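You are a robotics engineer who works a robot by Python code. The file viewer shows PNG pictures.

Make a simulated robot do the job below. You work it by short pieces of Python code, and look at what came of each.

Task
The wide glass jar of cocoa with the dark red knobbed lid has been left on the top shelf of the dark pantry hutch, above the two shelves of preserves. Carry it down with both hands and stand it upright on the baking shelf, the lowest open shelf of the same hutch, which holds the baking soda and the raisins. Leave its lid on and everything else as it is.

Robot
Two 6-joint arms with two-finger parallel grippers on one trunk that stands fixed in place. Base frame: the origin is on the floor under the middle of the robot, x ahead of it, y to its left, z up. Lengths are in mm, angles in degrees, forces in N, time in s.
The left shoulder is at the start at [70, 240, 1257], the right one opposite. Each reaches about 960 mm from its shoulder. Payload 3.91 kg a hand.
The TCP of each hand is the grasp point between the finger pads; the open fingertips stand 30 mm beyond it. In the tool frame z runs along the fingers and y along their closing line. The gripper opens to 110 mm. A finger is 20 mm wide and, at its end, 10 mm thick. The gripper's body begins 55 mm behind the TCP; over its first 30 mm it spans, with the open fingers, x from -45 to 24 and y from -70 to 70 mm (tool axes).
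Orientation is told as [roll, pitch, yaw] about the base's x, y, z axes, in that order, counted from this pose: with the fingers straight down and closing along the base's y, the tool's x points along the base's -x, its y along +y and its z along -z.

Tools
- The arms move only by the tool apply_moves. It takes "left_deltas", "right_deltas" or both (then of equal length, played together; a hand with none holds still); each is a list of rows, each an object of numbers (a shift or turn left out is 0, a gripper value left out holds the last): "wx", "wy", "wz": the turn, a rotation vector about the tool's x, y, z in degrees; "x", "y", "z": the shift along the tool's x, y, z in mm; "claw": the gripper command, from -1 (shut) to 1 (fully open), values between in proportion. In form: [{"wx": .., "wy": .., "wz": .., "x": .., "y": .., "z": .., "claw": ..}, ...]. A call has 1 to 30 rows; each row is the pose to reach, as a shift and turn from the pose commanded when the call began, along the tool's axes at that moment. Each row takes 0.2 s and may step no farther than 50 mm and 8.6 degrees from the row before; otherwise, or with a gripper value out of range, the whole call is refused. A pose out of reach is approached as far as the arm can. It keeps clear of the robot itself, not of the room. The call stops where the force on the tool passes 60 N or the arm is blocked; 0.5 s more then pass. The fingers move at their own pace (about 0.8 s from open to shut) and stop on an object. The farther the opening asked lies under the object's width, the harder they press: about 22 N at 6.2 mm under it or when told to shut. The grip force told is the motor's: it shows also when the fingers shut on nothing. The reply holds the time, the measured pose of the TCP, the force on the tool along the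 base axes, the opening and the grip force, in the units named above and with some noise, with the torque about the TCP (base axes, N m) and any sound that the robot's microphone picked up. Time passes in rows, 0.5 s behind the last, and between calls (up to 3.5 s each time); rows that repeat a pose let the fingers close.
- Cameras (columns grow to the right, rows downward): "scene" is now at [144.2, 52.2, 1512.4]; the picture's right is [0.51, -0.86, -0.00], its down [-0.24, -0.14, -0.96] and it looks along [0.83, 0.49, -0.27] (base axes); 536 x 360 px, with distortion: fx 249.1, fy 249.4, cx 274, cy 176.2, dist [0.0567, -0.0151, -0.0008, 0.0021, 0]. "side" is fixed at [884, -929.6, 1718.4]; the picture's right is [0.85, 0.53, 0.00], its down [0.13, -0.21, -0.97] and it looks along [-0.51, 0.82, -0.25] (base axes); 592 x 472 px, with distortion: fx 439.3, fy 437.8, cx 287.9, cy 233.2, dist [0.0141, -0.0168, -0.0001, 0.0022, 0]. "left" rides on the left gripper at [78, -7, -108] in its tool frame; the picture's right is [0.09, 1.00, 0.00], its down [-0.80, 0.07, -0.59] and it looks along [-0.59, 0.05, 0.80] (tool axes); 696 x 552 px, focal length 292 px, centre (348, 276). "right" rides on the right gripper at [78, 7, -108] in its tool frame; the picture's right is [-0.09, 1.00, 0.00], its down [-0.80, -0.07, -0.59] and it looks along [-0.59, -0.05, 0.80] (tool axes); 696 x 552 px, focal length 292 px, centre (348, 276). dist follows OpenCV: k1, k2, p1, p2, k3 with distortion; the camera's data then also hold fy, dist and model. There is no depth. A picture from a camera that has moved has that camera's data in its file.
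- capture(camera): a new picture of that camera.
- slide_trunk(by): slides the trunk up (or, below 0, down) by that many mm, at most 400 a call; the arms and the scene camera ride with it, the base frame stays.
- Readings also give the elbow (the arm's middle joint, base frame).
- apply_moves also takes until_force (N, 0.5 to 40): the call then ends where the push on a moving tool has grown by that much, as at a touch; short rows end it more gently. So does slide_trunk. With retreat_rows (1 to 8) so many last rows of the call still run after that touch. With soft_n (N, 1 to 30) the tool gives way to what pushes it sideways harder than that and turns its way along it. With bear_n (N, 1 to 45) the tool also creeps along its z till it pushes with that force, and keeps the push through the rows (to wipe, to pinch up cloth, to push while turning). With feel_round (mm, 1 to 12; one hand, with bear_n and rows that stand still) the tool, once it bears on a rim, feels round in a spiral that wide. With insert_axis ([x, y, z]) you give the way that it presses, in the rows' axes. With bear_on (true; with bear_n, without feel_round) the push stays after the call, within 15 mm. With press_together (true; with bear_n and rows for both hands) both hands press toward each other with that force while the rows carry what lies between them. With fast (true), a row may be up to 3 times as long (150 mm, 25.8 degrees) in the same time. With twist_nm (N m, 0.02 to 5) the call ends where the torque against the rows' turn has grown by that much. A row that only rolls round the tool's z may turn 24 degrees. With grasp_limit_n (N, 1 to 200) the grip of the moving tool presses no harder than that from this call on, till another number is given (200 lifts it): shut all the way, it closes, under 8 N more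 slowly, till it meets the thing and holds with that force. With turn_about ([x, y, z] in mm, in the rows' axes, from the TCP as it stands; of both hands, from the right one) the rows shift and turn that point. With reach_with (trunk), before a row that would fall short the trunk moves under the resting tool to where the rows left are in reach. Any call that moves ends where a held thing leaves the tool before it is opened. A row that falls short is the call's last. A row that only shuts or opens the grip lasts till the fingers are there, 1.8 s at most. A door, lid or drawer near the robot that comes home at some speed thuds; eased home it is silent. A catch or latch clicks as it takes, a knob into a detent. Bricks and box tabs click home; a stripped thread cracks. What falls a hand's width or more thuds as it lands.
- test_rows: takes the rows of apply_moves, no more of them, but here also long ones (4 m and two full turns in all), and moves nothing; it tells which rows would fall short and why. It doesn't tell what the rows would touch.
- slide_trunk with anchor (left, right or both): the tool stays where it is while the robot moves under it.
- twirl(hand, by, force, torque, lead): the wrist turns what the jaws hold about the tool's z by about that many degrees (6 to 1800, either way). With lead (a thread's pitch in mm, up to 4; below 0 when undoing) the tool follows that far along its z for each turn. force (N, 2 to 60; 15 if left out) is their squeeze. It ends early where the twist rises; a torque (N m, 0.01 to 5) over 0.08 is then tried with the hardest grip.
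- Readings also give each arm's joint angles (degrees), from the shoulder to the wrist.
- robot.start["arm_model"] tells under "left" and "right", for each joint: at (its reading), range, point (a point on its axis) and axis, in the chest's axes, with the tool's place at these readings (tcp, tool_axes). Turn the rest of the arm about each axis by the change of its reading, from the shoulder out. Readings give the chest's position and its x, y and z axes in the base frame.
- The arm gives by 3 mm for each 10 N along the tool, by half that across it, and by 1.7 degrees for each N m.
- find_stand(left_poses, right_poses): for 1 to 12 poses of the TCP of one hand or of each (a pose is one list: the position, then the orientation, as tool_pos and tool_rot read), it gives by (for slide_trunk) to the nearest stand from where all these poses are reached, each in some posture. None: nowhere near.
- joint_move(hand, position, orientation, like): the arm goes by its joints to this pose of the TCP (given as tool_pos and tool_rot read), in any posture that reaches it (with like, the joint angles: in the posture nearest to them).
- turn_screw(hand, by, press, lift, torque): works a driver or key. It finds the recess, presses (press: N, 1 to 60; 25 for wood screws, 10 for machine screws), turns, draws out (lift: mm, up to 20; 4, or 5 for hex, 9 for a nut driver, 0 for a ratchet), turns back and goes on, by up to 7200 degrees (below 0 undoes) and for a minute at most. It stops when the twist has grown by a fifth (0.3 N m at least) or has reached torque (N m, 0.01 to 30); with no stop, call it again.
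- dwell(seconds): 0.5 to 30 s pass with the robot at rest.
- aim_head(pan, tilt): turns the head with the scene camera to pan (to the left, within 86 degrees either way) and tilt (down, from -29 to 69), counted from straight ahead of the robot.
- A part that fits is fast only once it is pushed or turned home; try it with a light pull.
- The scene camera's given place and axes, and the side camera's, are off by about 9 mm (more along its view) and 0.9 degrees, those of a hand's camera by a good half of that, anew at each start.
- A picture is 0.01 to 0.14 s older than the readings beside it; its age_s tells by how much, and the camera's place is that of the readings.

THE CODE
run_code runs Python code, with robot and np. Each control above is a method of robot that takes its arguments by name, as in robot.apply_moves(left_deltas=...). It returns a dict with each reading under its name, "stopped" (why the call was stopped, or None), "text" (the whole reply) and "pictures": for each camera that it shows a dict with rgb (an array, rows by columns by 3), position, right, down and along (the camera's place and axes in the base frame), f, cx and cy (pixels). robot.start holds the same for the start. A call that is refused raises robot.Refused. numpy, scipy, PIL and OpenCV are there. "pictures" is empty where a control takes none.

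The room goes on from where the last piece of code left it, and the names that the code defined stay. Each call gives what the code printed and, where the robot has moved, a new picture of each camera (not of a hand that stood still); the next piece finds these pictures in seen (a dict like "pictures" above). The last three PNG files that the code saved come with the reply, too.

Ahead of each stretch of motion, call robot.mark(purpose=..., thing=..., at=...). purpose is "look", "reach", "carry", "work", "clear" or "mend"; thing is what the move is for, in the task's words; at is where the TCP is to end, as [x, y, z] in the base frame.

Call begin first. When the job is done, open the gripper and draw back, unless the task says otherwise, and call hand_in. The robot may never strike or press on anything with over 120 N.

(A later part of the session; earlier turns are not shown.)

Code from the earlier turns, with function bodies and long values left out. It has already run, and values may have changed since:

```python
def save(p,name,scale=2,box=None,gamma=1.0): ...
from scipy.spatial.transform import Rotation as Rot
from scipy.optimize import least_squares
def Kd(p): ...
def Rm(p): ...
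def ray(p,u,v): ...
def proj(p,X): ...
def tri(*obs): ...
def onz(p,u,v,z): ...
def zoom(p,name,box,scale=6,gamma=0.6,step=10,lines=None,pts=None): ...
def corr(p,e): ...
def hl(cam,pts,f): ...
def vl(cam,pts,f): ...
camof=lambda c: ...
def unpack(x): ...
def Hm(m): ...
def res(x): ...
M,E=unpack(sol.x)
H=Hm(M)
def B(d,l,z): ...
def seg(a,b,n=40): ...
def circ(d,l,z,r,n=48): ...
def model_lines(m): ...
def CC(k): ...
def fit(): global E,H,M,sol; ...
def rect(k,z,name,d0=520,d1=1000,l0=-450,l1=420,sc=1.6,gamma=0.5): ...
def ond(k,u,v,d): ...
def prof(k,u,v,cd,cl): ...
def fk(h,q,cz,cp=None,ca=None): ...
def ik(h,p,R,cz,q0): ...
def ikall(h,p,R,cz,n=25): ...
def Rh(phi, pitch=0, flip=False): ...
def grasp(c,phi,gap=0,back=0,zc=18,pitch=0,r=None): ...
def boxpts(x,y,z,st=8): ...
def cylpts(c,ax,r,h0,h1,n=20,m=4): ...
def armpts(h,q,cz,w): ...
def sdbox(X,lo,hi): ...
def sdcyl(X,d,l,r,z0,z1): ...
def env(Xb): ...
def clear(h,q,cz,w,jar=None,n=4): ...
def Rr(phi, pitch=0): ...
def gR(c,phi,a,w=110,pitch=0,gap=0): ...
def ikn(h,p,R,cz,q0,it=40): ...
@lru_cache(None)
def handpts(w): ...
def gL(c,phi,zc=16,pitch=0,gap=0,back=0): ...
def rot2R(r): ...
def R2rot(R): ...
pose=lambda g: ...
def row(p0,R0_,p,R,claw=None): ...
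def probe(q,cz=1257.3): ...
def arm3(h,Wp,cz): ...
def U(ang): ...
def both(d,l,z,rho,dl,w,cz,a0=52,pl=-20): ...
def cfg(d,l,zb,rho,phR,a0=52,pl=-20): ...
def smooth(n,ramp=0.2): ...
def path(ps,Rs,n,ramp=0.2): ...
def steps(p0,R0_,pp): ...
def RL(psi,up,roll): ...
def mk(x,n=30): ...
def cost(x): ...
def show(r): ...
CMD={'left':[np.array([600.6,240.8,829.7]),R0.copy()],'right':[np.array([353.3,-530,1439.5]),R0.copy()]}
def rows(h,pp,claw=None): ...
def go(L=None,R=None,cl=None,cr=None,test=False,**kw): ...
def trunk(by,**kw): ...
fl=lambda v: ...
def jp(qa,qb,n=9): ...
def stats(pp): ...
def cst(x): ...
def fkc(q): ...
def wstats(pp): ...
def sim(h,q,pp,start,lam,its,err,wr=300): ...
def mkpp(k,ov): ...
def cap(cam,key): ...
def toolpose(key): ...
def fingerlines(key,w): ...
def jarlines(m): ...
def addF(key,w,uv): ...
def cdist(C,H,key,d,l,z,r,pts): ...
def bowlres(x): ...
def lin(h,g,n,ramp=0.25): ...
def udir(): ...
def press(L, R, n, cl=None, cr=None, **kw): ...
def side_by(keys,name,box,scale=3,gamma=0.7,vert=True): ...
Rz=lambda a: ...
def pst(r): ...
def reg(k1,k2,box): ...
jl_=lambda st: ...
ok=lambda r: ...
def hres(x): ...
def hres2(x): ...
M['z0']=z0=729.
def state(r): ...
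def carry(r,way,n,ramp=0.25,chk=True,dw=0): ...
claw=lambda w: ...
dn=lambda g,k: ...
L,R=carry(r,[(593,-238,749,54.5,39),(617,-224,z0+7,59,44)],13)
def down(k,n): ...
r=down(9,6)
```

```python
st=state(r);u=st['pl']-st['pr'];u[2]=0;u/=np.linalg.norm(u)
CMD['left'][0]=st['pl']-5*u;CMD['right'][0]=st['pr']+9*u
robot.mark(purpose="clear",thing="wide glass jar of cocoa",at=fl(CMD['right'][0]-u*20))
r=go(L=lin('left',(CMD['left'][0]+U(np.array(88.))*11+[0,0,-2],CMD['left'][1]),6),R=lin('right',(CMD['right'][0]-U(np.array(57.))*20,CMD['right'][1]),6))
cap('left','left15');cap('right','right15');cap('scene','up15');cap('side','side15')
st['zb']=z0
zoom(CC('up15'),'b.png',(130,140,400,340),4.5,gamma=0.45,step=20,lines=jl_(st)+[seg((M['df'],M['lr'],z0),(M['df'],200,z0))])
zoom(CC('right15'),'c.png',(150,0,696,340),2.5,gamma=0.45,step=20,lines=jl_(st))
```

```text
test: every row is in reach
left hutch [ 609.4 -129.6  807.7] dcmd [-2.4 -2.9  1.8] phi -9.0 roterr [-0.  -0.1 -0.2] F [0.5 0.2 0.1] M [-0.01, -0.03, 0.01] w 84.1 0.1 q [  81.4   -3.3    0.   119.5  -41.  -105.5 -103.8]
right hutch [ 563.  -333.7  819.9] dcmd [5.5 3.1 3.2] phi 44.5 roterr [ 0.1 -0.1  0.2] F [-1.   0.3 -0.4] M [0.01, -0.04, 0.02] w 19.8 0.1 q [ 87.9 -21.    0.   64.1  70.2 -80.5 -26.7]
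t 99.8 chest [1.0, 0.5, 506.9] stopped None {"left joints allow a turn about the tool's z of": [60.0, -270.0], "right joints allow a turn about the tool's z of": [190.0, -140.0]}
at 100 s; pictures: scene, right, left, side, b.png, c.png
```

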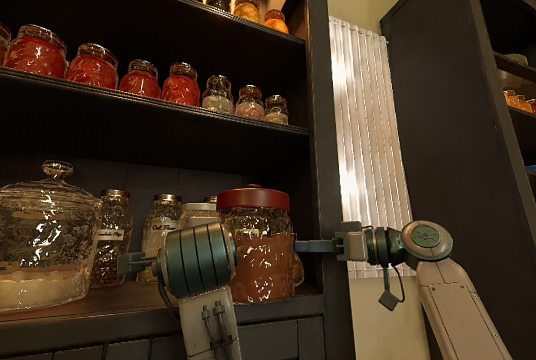

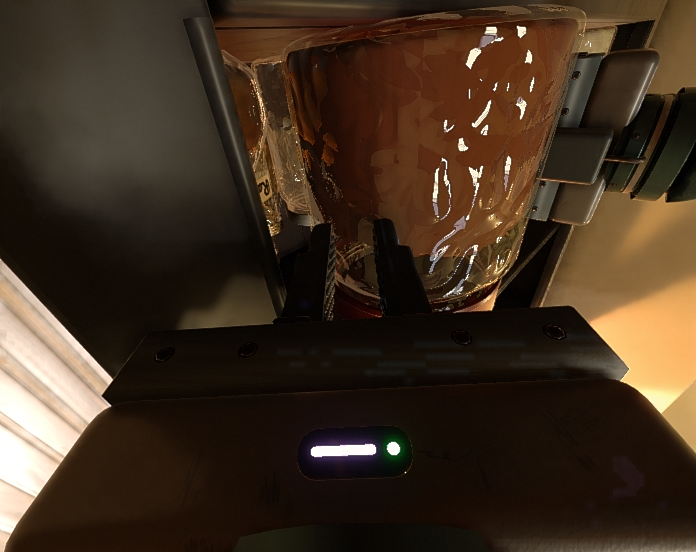

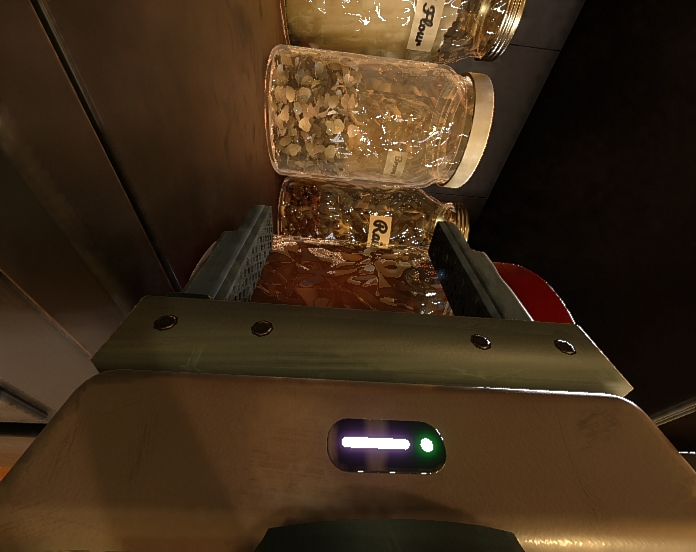

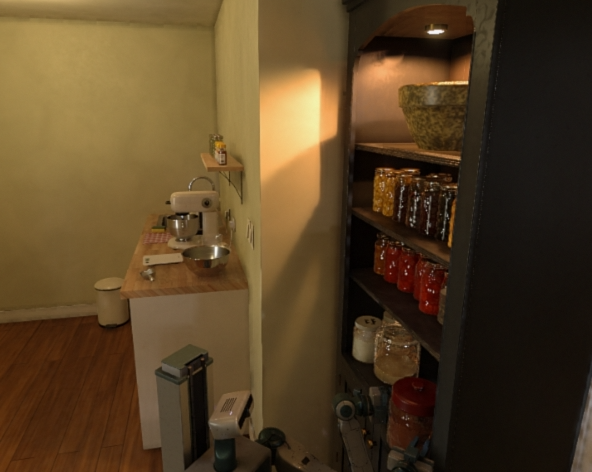

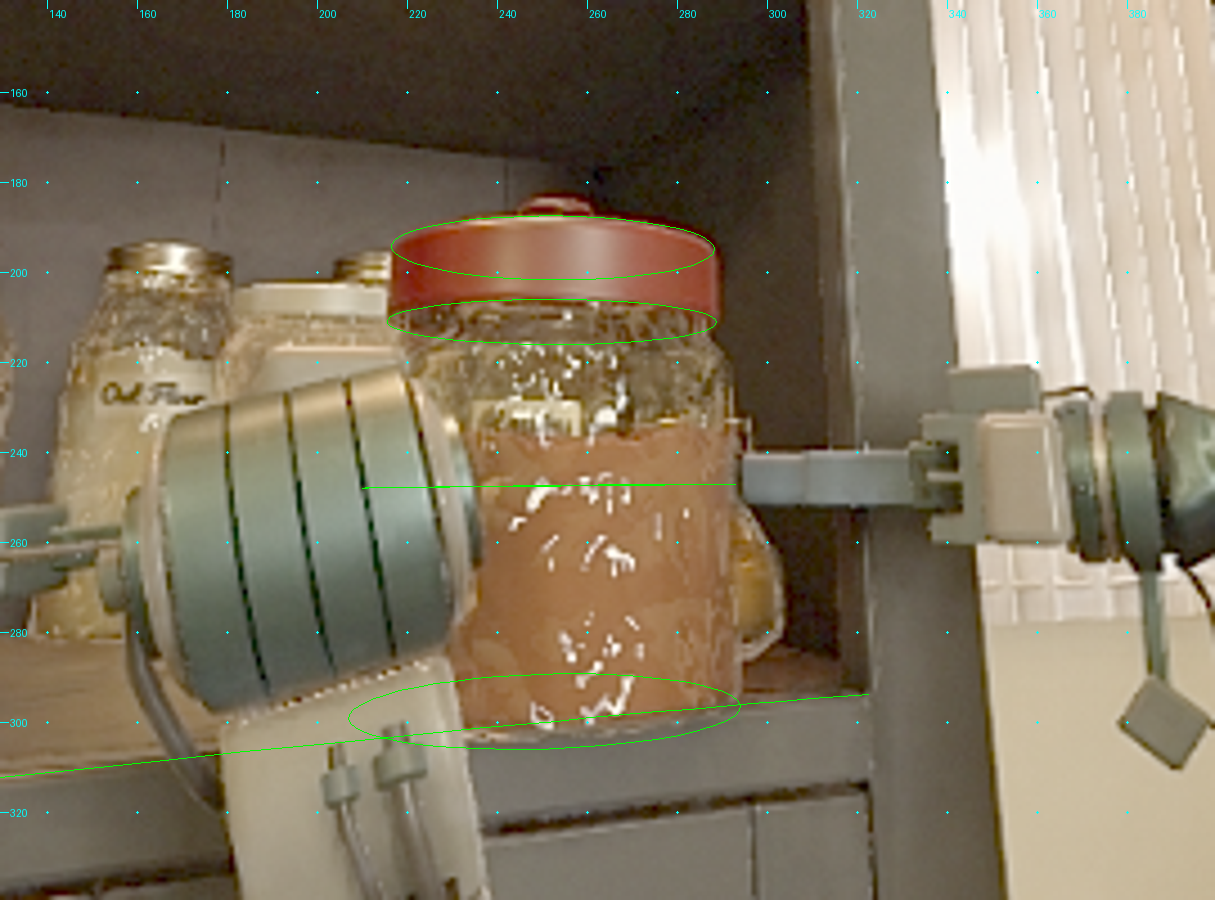

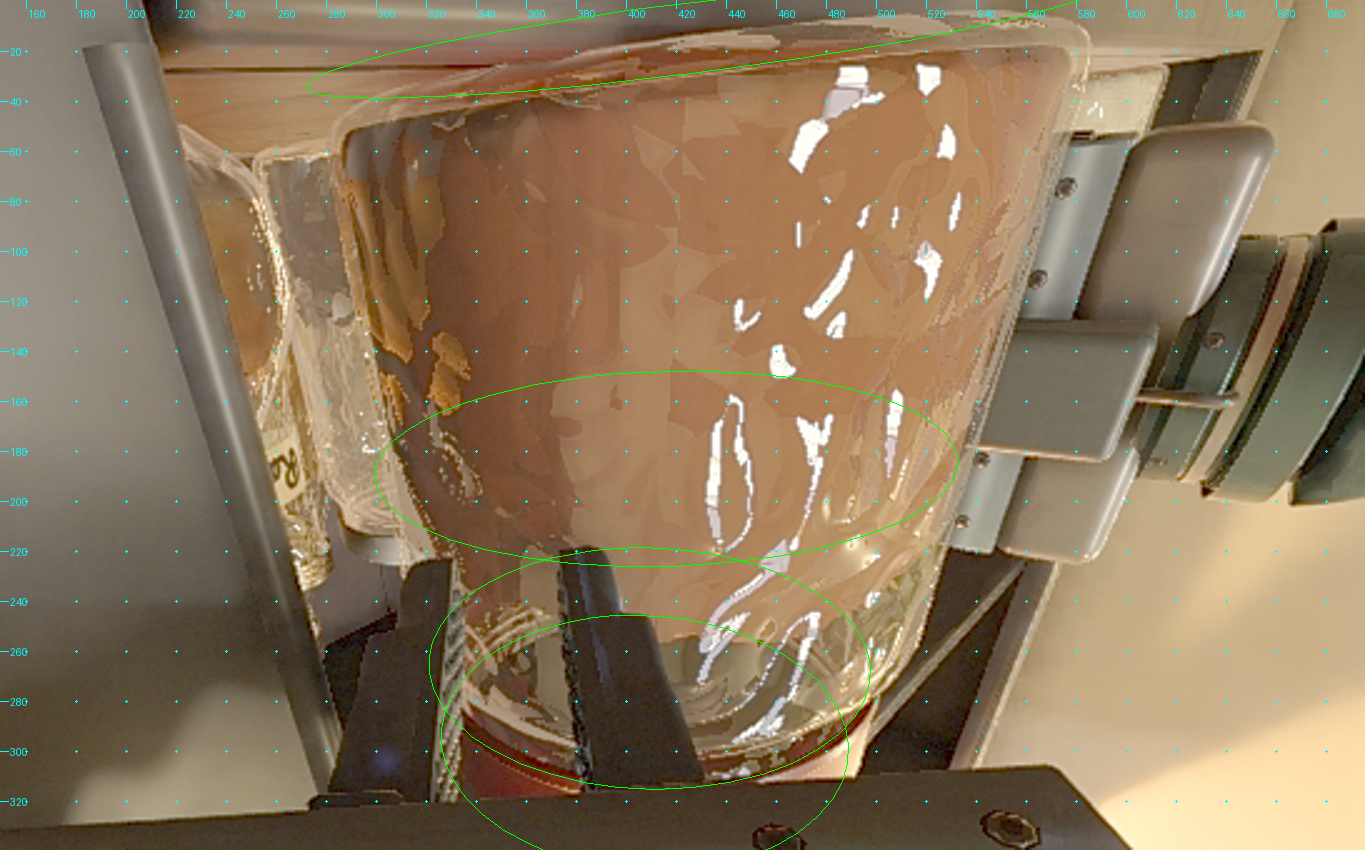

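```python
for h in CMD: CMD[h][0]=np.array(r[h+'_tool_pos'],float)
M['z0']=z0=730.;JC=np.array([614.,-225.5]);AP=35.
def pushpose(c,phi,gap=0,a=AP):
    R=Rh(phi,0,True);cp=B(c[0],c[1],z0+76)-U(np.array(a))*(81.7+gap)
    return cp-R@np.array([9.5,0,29.5]),R
P1=pushpose(JC,-36,8)
HP=np.vstack([v[::3] for v in handpts(84).values()]+[np.array([[x,y,30] for x in(-10,10) for y in(-52,52)])])
def mk2(x,n=22):
    x=x.reshape(-1,5)
    return path([CMD['left'][0]]+[B(*v[:3]) for v in x]+[P1[0]],[CMD['left'][1]]+[Rh(v[3],v[4],True) for v in x]+[P1[1]],n,0.2)
def cost2(x):
    pp=mk2(x);Pp=np.array([a for a,b in pp]);RR=np.array([b for a,b in pp])
    A=arm3('left',Pp-190*RR[:,:,2],506.5);q6=np.degrees(np.arccos((A['f']*RR[:,:,2]).sum(1)))
    T=(np.einsum('nij,kj->nki',RR,HP)+Pp[:,None])@H.T
    dj=np.hypot(T[...,0]-JC[0],T[...,1]-JC[1]).min(1)-82
    need=np.interp(np.arange(len(pp)),[0,5,len(pp)-4,len(pp)-1],[3,11,11,7])
    pos=lambda v:np.maximum(v,0).ravel()
    r_=Rot.from_matrix(RR);ang=np.degrees((r_[:-1].inv()*r_[1:]).magnitude());st_=np.linalg.norm(np.diff(Pp,axis=0),axis=1)
    return np.r_[3*pos(need-dj),pos(7-A['mar']),8*pos(q6-112),2*pos((A['el']@H.T)[:,0]-497),3*pos(z0+12-T[...,2].min(1)),0.5*ang,0.15*st_]
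o=least_squares(cost2,np.array([[560,-128,808,-11,2],[510,-160,815,-18,6],[492,-215,815,-28,6]],float).ravel(),max_nfev=80);print(o.x.reshape(-1,5),o.cost)
ppA=mk2(o.x);q=np.array(r['left_joint angles'])
for p,R_ in ppA:
    q,e=ikn('left',p,R_,506.5,q);print(H@p,q[[1,3,5]],clear('left',q,506.5,84,(*JC,z0),2))
JE=JC+95*np.array([np.cos(np.radians(AP)),np.sin(np.radians(AP))]);print(JE)
for k in(.33,.66,1):
    q,e=ikn('left',*pushpose(JC+(JE-JC)*k,-36+10*k),506.5,q);print(q[[1,3,5]],clear('left',q,506.5,84,(*(JC+(JE-JC)*k),z0),4))
pR,RR_=CMD['right'];ppR=path([pR,pR-RR_[:,2]*70+B(-4,0,0),pR-RR_[:,2]*170+B(-25,0,0)],[RR_]*3,22,0.2)
go(L=ppA,R=ppR,test=True)
```

```text
[[ 562.1 -114.8  811.7  -15.5    2.9]
 [ 502.8 -159.3  814.1  -24.2    5.7]
 [ 494.7 -251.3  824.9  -44.5    2.7]] 105.93749841666633
[ 606.7 -128.1  808. ] [  -3.5  120.  -105.8] [(3.3, 'finger', 'JAR'), (12.4, 'body', 'JAR')]
[ 600.7 -125.1  808.6] [  -3.5  121.  -106.8] [(4.8, 'finger', 'JAR'), (17.5, 'elbow', 'base')]
[ 591.4 -120.9  809.6] [  -3.6  122.6 -108.2] [(7.2, 'finger', 'JAR'), (17.5, 'elbow', 'base')]
[ 578.9 -116.5  810.7] [  -3.9  124.6 -109.9] [(10.6, 'finger', 'JAR'), (18.9, 'elbow', 'base')]
[ 564.5 -114.7  811.6] [  -5.   126.5 -111.4] [(13.3, 'finger', 'JAR'), (24.5, 'elbow', 'base')]
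[ 550.  -117.5  811.9] [  -7.3  127.9 -111.8] [(13.9, 'finger', 'JAR'), (31.7, 'finger', 'base')]
[ 535.9 -124.6  812. ] [ -10.5  128.8 -111.1] [(12.9, 'finger', 'JAR'), (34.0, 'finger', 'base')]
[ 522.7 -135.   812.2] [ -14.1  129.3 -109.8] [(11.7, 'finger', 'JAR'), (40.3, 'finger', 'base')]
[ 511.  -147.6  812.9] [ -17.5  129.3 -108.6] [(11.3, 'finger', 'JAR'), (48.5, 'finger', 'base')]
[ 501.4 -161.5  814.4] [ -19.8  129.  -108.1] [(12.4, 'finger', 'JAR'), (56.8, 'finger', 'base')]
[ 494.3 -175.8  817. ] [ -20.7  128.5 -108.6] [(12.3, 'finger', 'JAR'), (64.3, 'finger', 'base')]
[ 489.5 -190.   820.1] [ -20.4  127.7 -109.8] [(11.3, 'finger', 'JAR'), (70.5, 'finger', 'base')]
[ 486.9 -204.   823.3] [ -19.4  126.6 -111. ] [(11.9, 'finger', 'JAR'), (75.2, 'finger', 'base')]
[ 486.2 -217.2  826. ] [ -18.2  125.4 -111.7] [(13.5, 'finger', 'JAR'), (78.1, 'finger', 'base')]
[ 487.2 -229.4  827.7] [ -17.1  124.  -111.9] [(15.4, 'finger', 'JAR'), (73.7, 'body', 'JAR')]
[ 489.7 -240.2  827.8] [ -16.6  122.7 -111.4] [(16.9, 'finger', 'JAR'), (67.8, 'body', 'JAR')]
[ 493.5 -249.3  825.8] [ -17.   121.5 -110.5] [(16.9, 'finger', 'JAR'), (62.8, 'body', 'JAR')]
[ 498.4 -256.4  821.3] [ -18.5  120.4 -109. ] [(15.1, 'finger', 'JAR'), (59.1, 'body', 'JAR')]
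[ 503.4 -261.3  815.6] [ -20.4  119.6 -107.2] [(12.2, 'finger', 'JAR'), (56.7, 'body', 'JAR')]
[ 507.3 -264.5  810.8] [ -21.8  119.  -105.6] [(9.7, 'finger', 'JAR'), (52.8, 'finger', 'base')]
[ 509.9 -266.4  807.5] [ -22.6  118.6 -104.6] [(8.1, 'finger', 'JAR'), (48.8, 'finger', 'base')]
[ 511.1 -267.3  806. ] [ -22.9  118.5 -104.2] [(7.4, 'finger', 'JAR'), (47.0, 'finger', 'base')]
[ 691.8 -171. ]
[ -16.5  118.2 -105. ] [(-0.6, 'finger', 'JAR'), (25.3, 'finger', 'base'), (50.0, 'body', 'JAR'), (74.5, 'body', 'base')]
[ -12.1  117.5 -104.8] [(-0.6, 'finger', 'JAR'), (20.2, 'finger', 'base'), (52.5, 'body', 'base'), (52.9, 'body', 'JAR')]
[  -7.6  116.6 -104.2] [(-0.6, 'finger', 'JAR'), (19.0, 'finger', 'base'), (30.5, 'body', 'base'), (40.7, 'elbow', 'base')]
test: every row is in reach
at 100 s; pictures: scene, side
```

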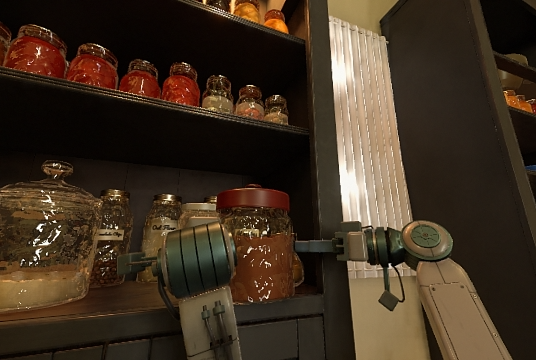

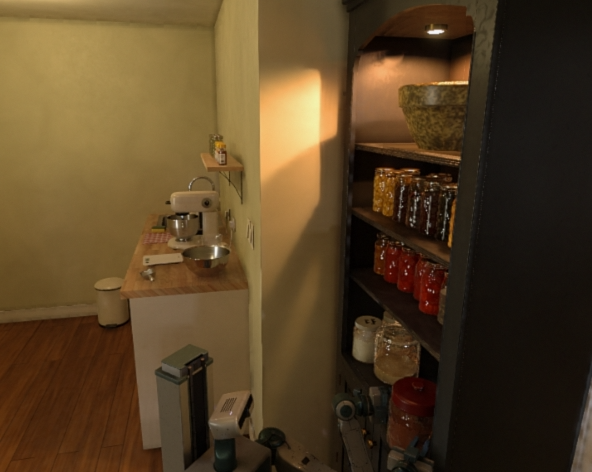

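```python
P1=pushpose(JC,-43,8)
o=least_squares(cost2,o.x,max_nfev=80);print(o.x.reshape(-1,5))
ppA=mk2(o.x);q=np.array(r['left_joint angles']);mn=[]
for p,R_ in ppA:
    q,e=ikn('left',p,R_,506.5,q);mn.append((round(q[1]),round(q[5]),clear('left',q,506.5,84,(*JC,z0),1)[0][0]))
print(mn)
assert min(m[2] for m in mn[2:])>6
robot.mark(purpose="reach",thing="wide glass jar of cocoa, to slide it fully onto the baking shelf",at=fl(P1[0]))
r=go(L=ppA,R=ppR,cr=[claw(20)]*13+[1]*9)
```

```text
[[ 576.7 -116.7  808.5  -11.3    0.9]
 [ 503.3 -163.4  811.5  -26.2    3.4]
 [ 511.1 -262.8  806.3  -43.     0.1]]
[(-4, -106, 3.3), (-4, -107, 4.9), (-5, -108, 7.3), (-5, -109, 10.8), (-7, -110, 13.6), (-8, -111, 14.8), (-10, -111, 14.6), (-12, -112, 13.5), (-14, -112, 12.2), (-16, -112, 11.3), (-17, -112, 11.4), (-19, -112, 12.2), (-20, -112, 11.4), (-20, -112, 11.3), (-21, -112, 12.1), (-21, -112, 13.2), (-20, -111, 14.0), (-20, -111, 13.7), (-19, -110, 12.2), (-18, -110, 10.2), (-17, -109, 8.4), (-17, -109, 7.4)]
test: every row is in reach
left hutch [ 515.3 -264.3  805.2] dcmd [ 2.9 -0.5 -0.8] phi -43.0 roterr [-0.3  0.1  0. ] F [0.1 0.6 0. ] M [0.03, 0.0, -0.03] w 84.1 0.0 q [  80.7  -16.5    0.   120.1  -19.3 -108.8  -99.2]
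right hutch [ 415.5 -452.6  818.9] dcmd [-1.  0. -1.] phi 44.2 roterr [ 0.3  0.  -0.1] F [ 0.9 -0.2 -0.4] M [0.0, -0.01, 0.01] w 109.9 0.0 q [ 83.9  -2.5   0.   78.5  86.6 -89.  -17.6]
t 105.5 chest [1.4, -0.6, 505.9] stopped None {"left joints allow a turn about the tool's z of": [70.0, -270.0], "right joints allow a turn about the tool's z of": [190.0, -150.0]}
at 105 s; pictures: scene, right, left, side
```

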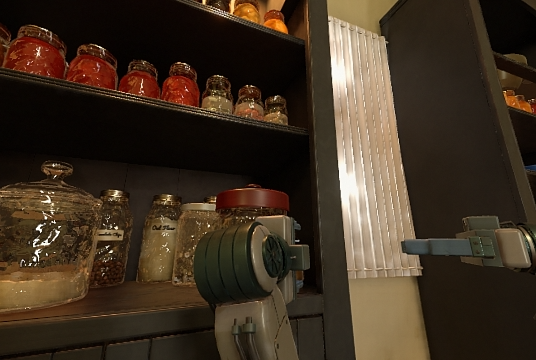

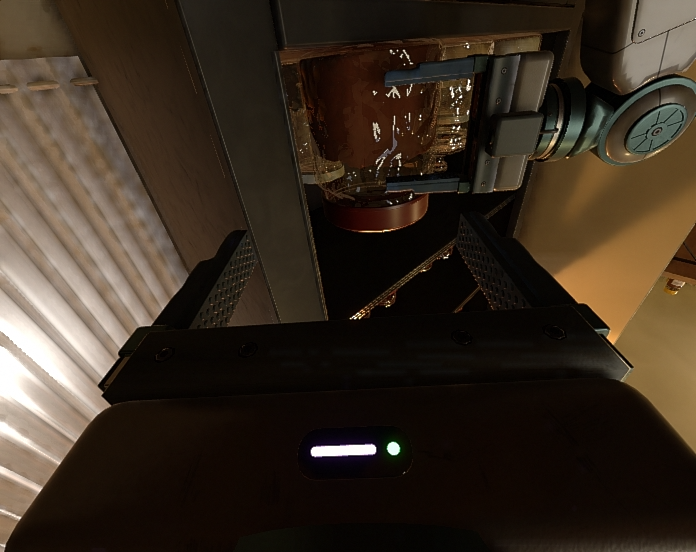

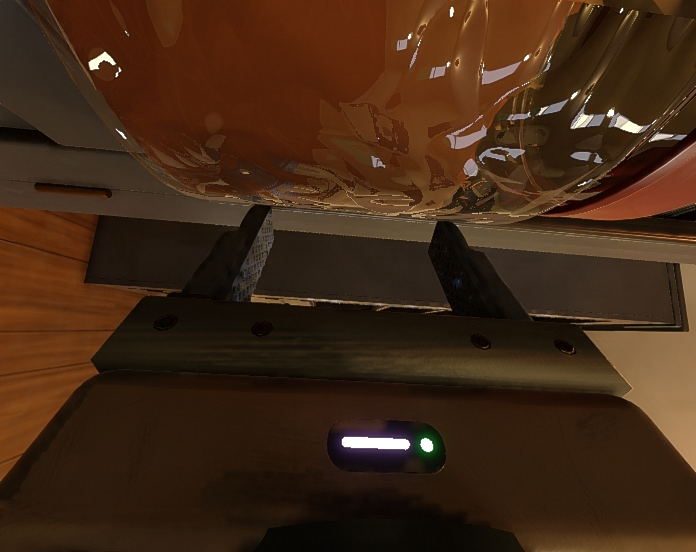

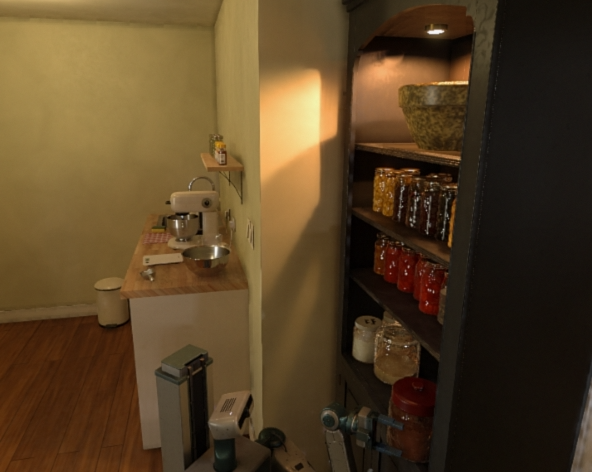

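```python
robot.mark(purpose="work",thing="wide glass jar of cocoa, slid fully onto the baking shelf",at=fl(pushpose(JE,-29)[0]))
Jm=JC+(JE-JC)*0.5
r=go(L=lin('left',pushpose(Jm,-37),11),until_force=32)
cap('left','left16');cap('right','right16');cap('scene','up16');cap('side','side16')
def views(k,c):
    st=dict(c=c,zb=z0);e=[seg((M['df'],M['lr'],z0),(M['df'],200,z0))]
    zoom(CC('up'+k),'a.png',(110,150,350,330),5,gamma=0.45,step=20,lines=jl_(st)+e)
    zoom(CC('right'+k),'b.png',(260,10,540,250),4.5,gamma=0.45,step=20,lines=jl_(st)+e+[circ(711,-336,z0+25,52)])
    zoom(CC('left'+k),'c.png',(0,0,696,320),2,gamma=0.45,step=20,lines=jl_(st)+e)
views('16',Jm)
```

```text
test: every row is in reach
left hutch [ 556.2 -237.4  805.1] dcmd [-0.5 -2.5 -0.9] phi -37.7 roterr [ 0.3 -0.5 -0.7] F [-7.5 -5.8 -0.4] M [0.09, -0.11, -0.26] w 84.1 0.1 q [  80.9   -8.8    0.   119.3  -16.8 -108.8  -97.5]
right hutch [ 416.  -451.8  817.2] dcmd [-0.5  0.8 -2.7] phi 44.3 roterr [ 0.3 -0.  -0. ] F [-0.6 -0.6  0.2] M [-0.01, -0.01, -0.02] w 109.9 0.0 q [ 83.8  -2.6   0.   78.6  86.6 -89.  -17.6]
t 108.5 chest [1.4, -0.6, 506.2] stopped None {"left joints allow a turn about the tool's z of": [70.0, -270.0]}
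at 109 s; pictures: scene, right, left, side, a.png, b.png, c.png
```

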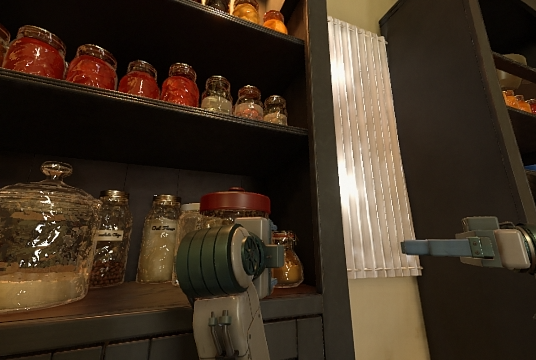

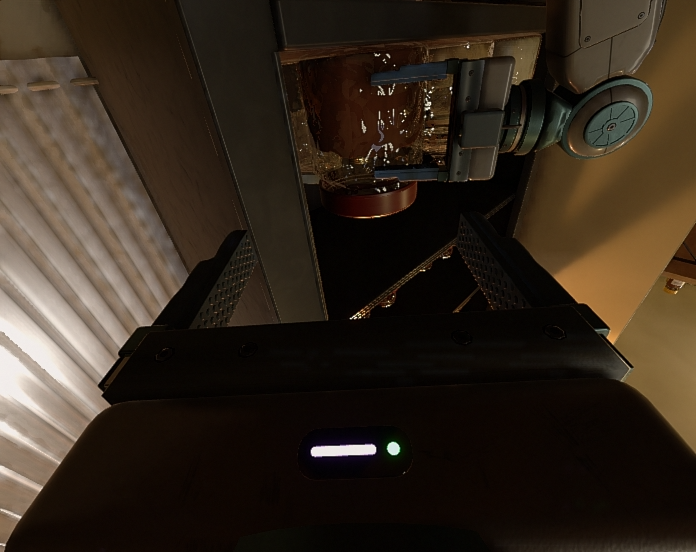

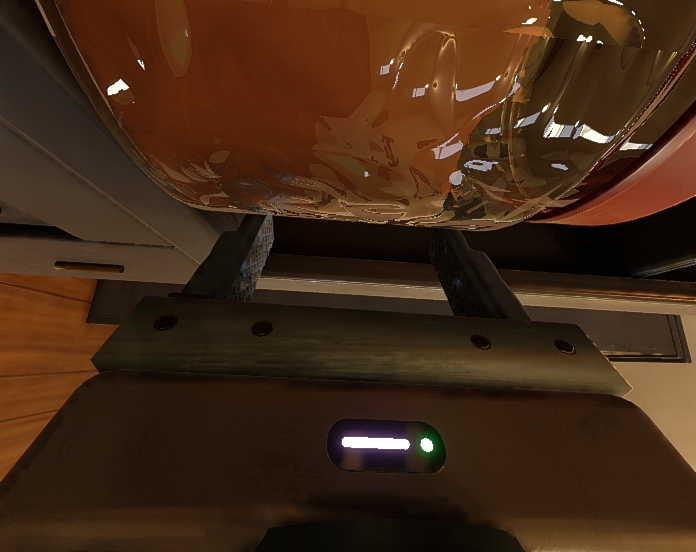

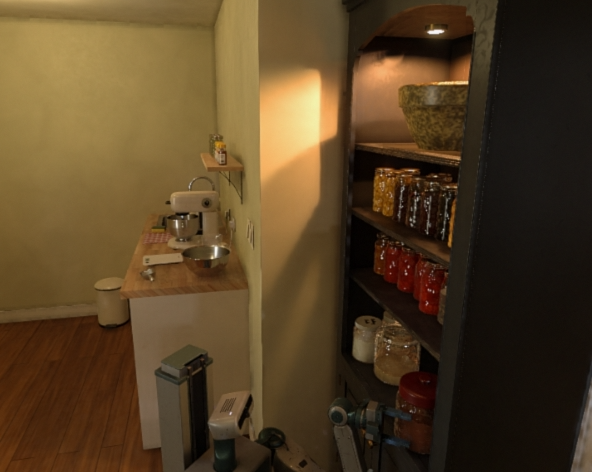

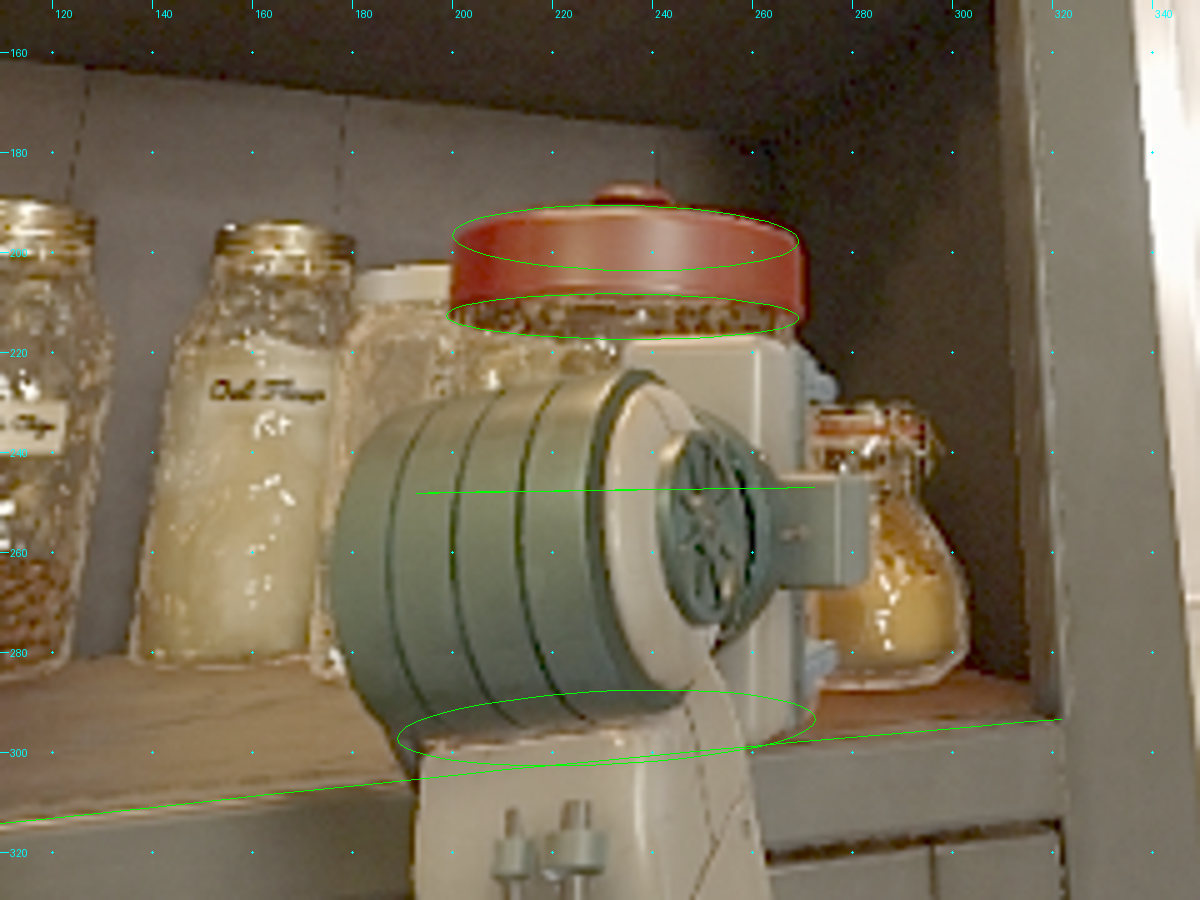

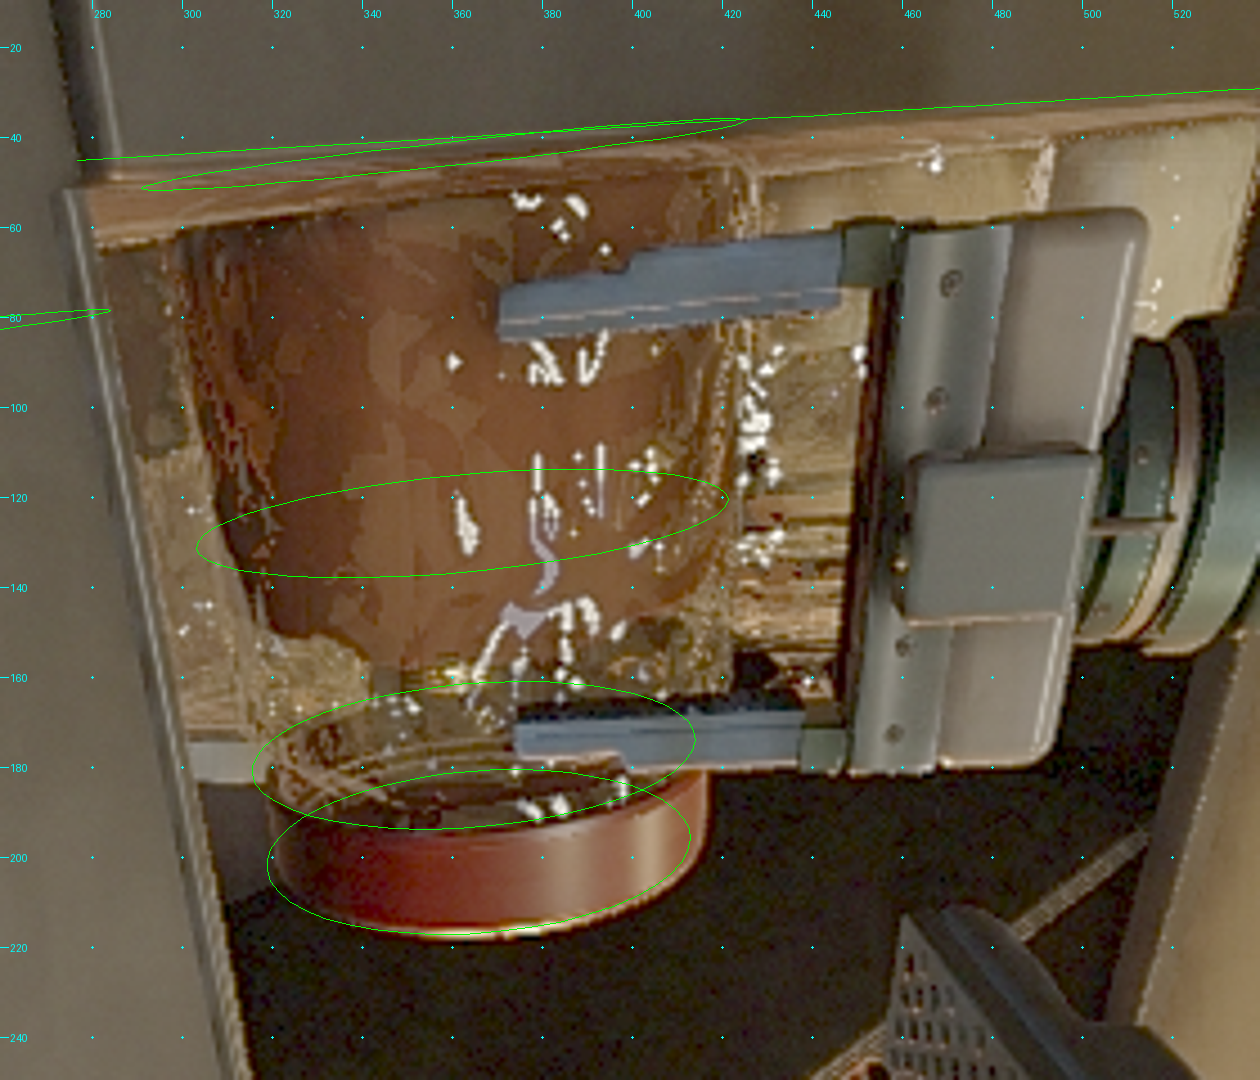

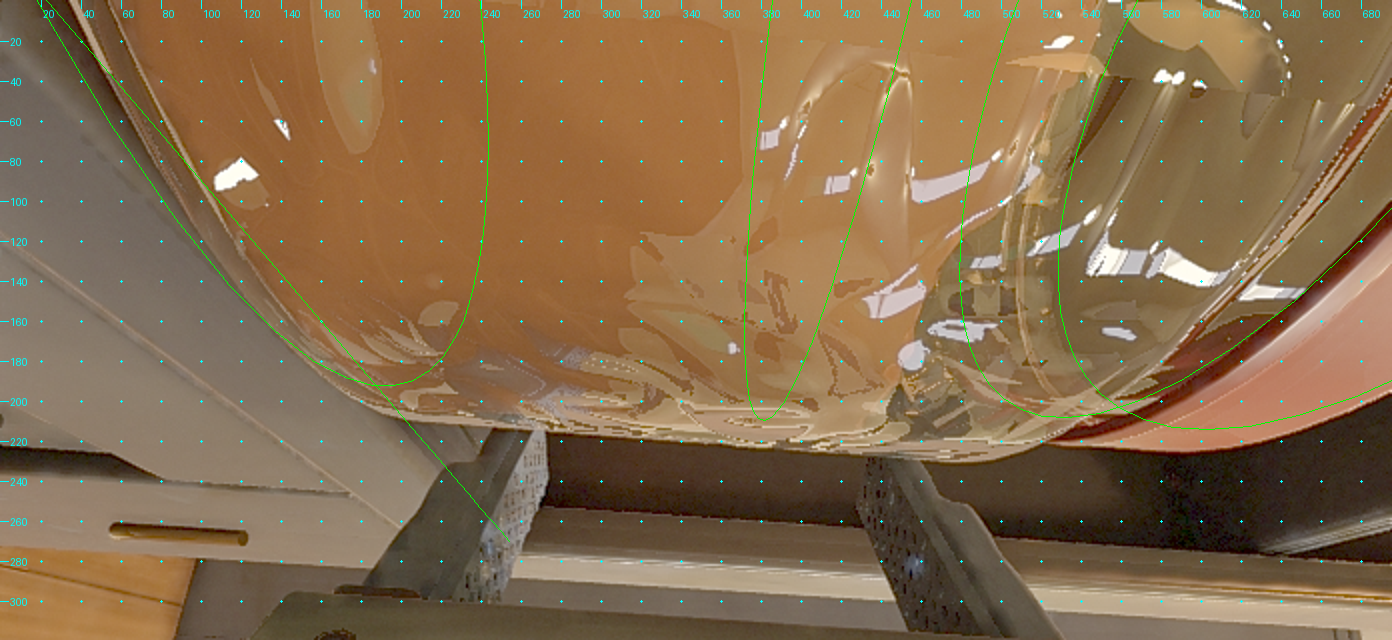

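```python
JE=np.array([696.,-166.5])
r=go(L=lin('left',pushpose(JE,-27),10),until_force=12)
cap('left','left17');cap('right','right17');cap('scene','up17');cap('side','side17')
views('17',JE-[4,4])
```

```text
test: every row is in reach
left hutch [ 598.1 -210.1  806.1] dcmd [-0.3 -1.6  0.1] phi -27.3 roterr [ 0.5 -0.4 -0.3] F [-7.3 -6.5 -0.8] M [0.19, -0.15, -0.23] w 84.1 0.1 q [  80.3   -5.3    0.   117.1  -23.5 -105.4  -98. ]
right hutch [ 415.8 -451.8  817.2] dcmd [-0.7  0.8 -2.7] phi 44.3 roterr [ 0.4 -0.  -0. ] F [ 0.8 -0.2 -1.7] M [-0.0, 0.03, 0.01] w 109.9 0.0 q [ 83.8  -2.6   0.   78.6  86.6 -89.  -17.6]
t 111.3 chest [1.4, -0.6, 506.2] stopped None {"left joints allow a turn about the tool's z of": [70.0, -270.0]}
at 111 s; pictures: scene, left, side, a.png, b.png, c.png
```

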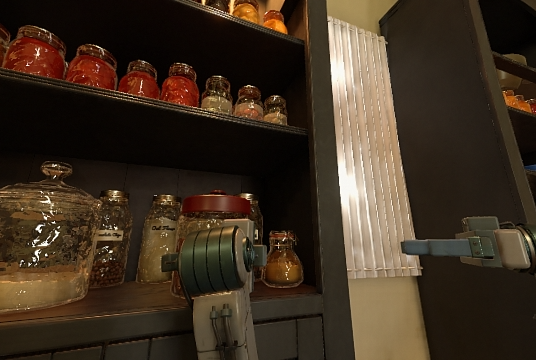

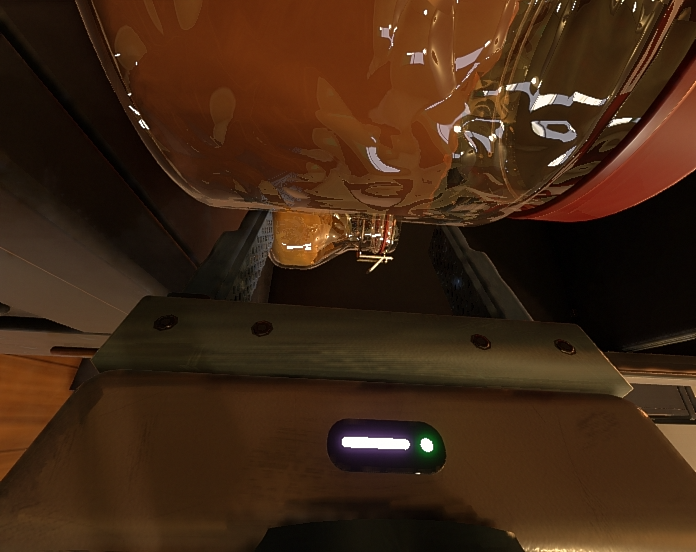

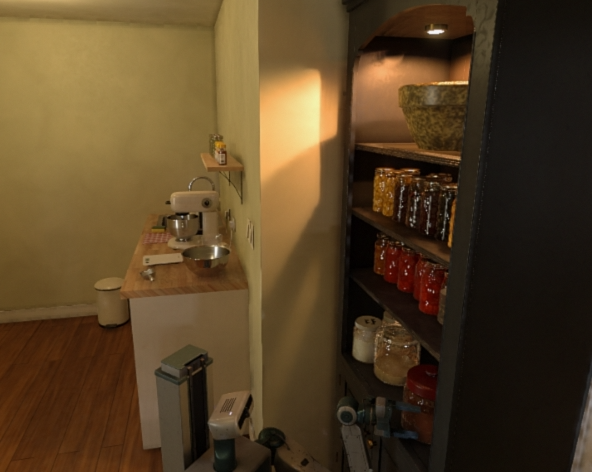

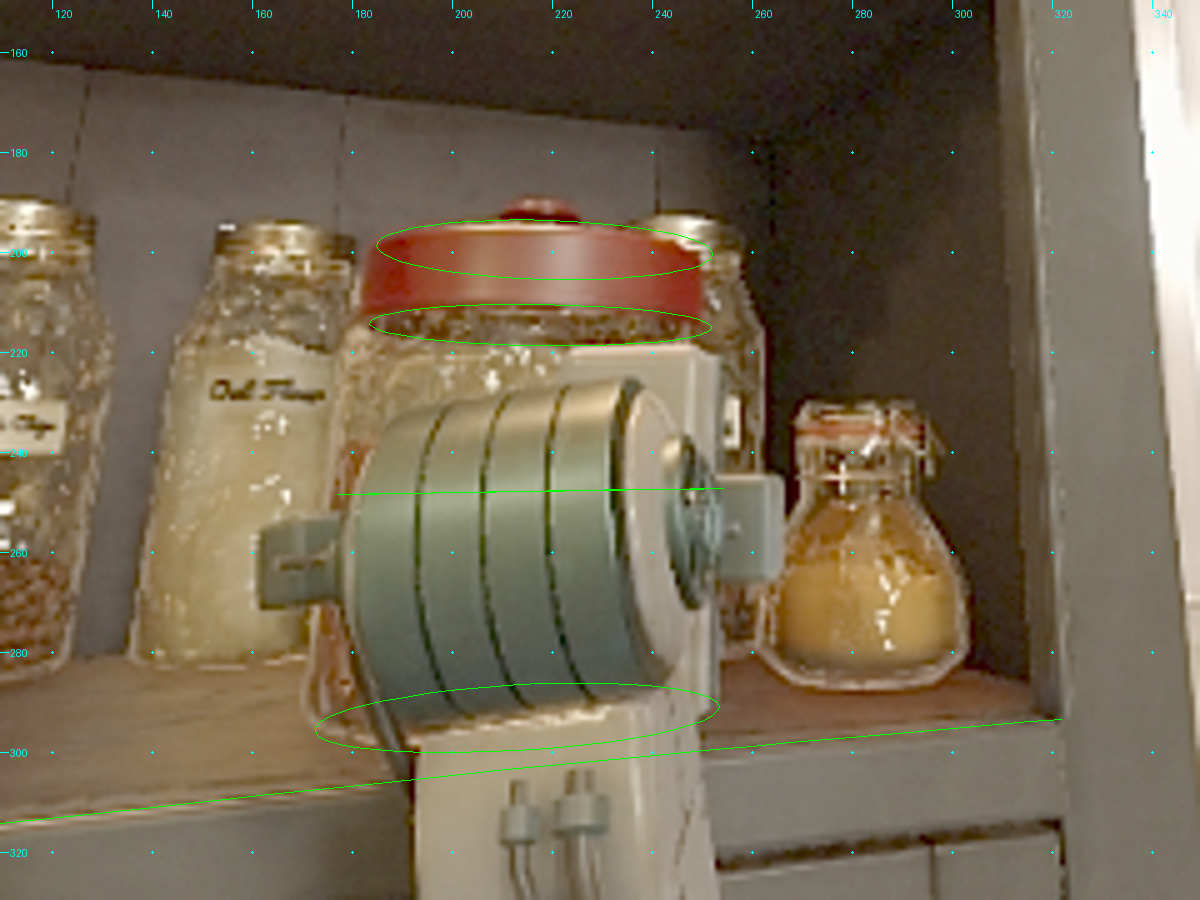

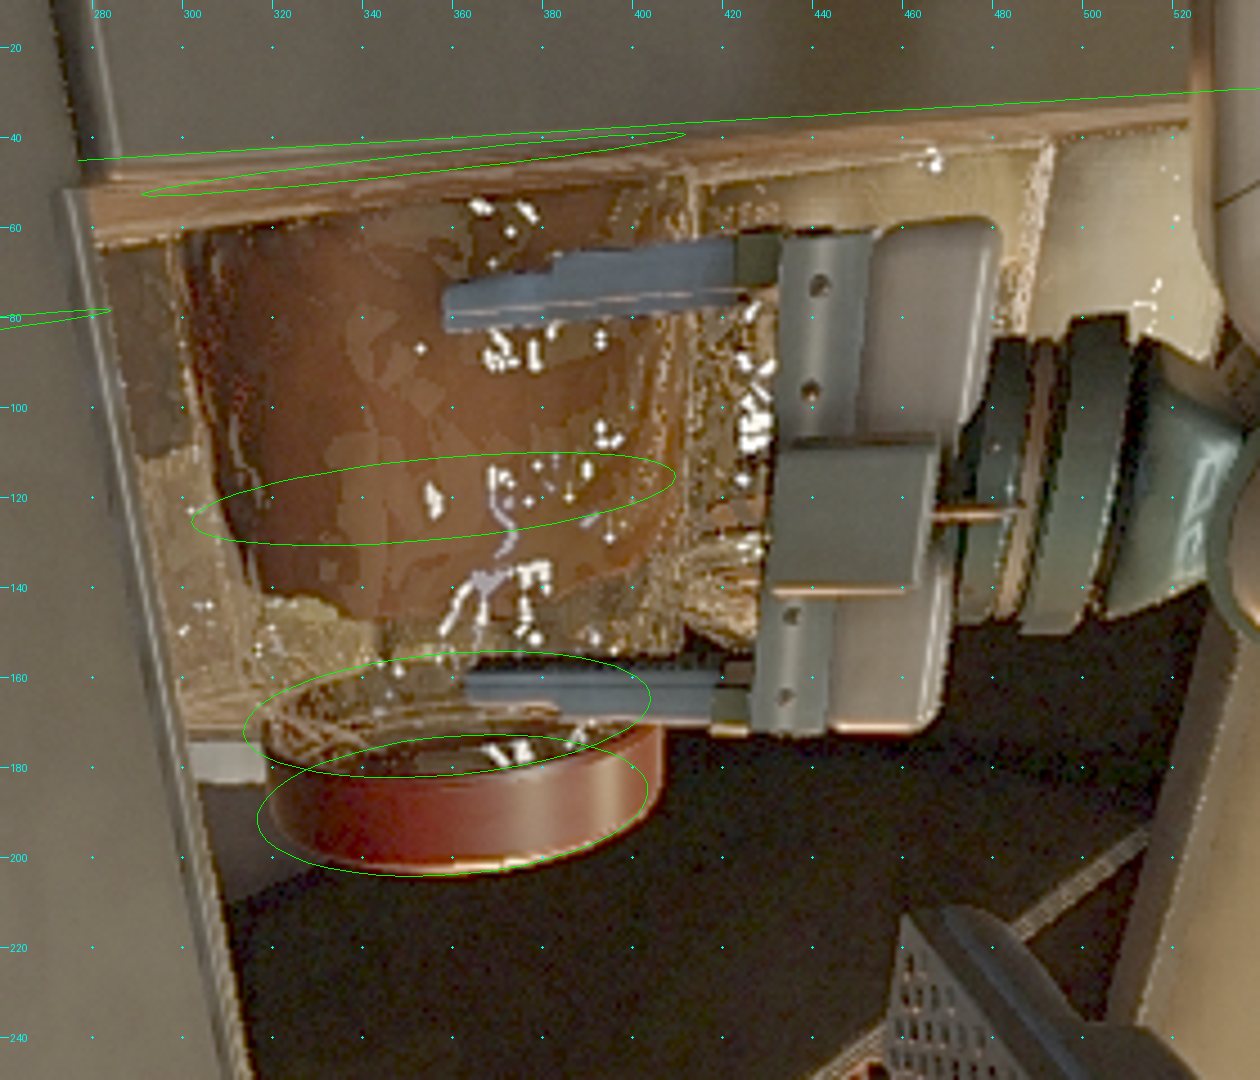

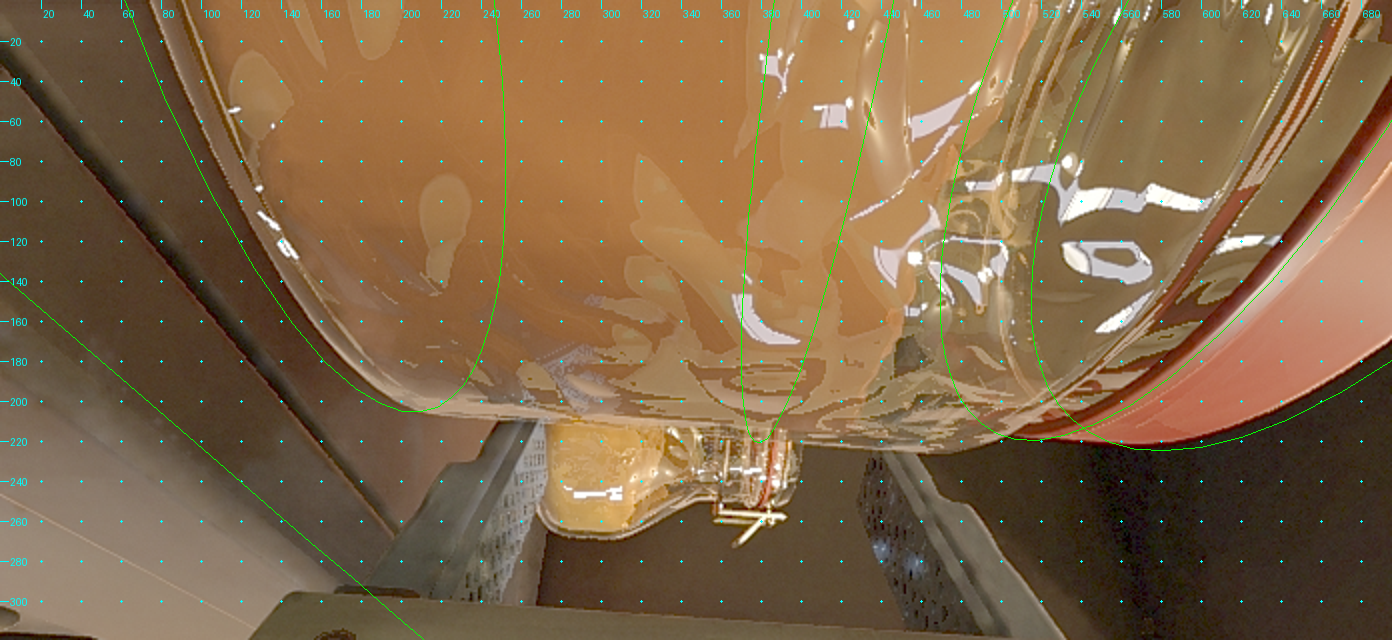

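```python
Re=Rh(-58,0,True);pe=B(378,-128,830)+190*Re[:,2];g1=pushpose(Jm,-37)
ppB=path([CMD['left'][0],g1[0]+[0,0,6],pe],[CMD['left'][1],g1[1],Re],12,0.25)
q=np.array(r['left_joint angles']);mn=[]
for p,R_ in ppB:
    q,e=ikn('left',p,R_,506.5,q);mn.append((round(q[1]),round(q[5]),clear('left',q,506.5,84,(692,-167,z0),1)[0]))
print(mn)
robot.mark(purpose="clear",thing="wide glass jar of cocoa",at=fl(pe))
r=go(L=ppB,cl=[0.527]*6+[1]*6)
cap('left','left18');cap('right','right18');cap('scene','up18');cap('side','side18')
zoom(CC('up18'),'a.png',(0,130,360,340),3.8,gamma=0.5,step=0)
side_by(['side0','side18'],'b.png',(330,0,480,472),2.8,gamma=0.55,vert=False)
zoom(CC('right18'),'c.png',(260,10,560,250),4,gamma=0.45,step=0,lines=jl_(dict(c=(692,-167),zb=z0)))
```

```text
[(-6, -105, (0.1, 'finger', 'JAR')), (-7, -106, (10.0, 'finger', 'JAR')), (-8, -107, (22.1, 'finger', 'base')), (-9, -108, (27.1, 'finger', 'base')), (-10, -109, (31.5, 'finger', 'base')), (-11, -110, (37.6, 'finger', 'base')), (-12, -111, (47.1, 'finger', 'base')), (-12, -111, (58.2, 'finger', 'base')), (-13, -111, (70.1, 'finger', 'base')), (-14, -112, (76.6, 'elbow', 'base')), (-14, -112, (79.1, 'elbow', 'base')), (-14, -112, (80.1, 'elbow', 'base'))]
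test: every row is in reach
left hutch [ 481.6 -289.   829.2] dcmd [ 2.9  0.1 -0.8] phi -58.1 roterr [ 0.2  0.  -0.1] F [ 0.1 -0.6  0.8] M [0.01, 0.0, 0.01] w 109.9 0.1 q [  84.9  -13.6    0.   117.    -0.3 -112.   -91.4]
right hutch [ 416.1 -451.5  817.6] dcmd [-0.4  1.1 -2.3] phi 44.2 roterr [ 0.3  0.  -0.1] F [0.3 0.1 0.4] M [-0.01, 0.01, 0.01] w 109.9 0.1 q [ 83.8  -2.6   0.   78.6  86.6 -89.  -17.6]
t 114.3 chest [1.9, -0.1, 506.7] stopped None {"left joints allow a turn about the tool's z of": [80.0, -260.0]}
at 114 s; pictures: scene, right, left, side, a.png, b.png, c.png
```

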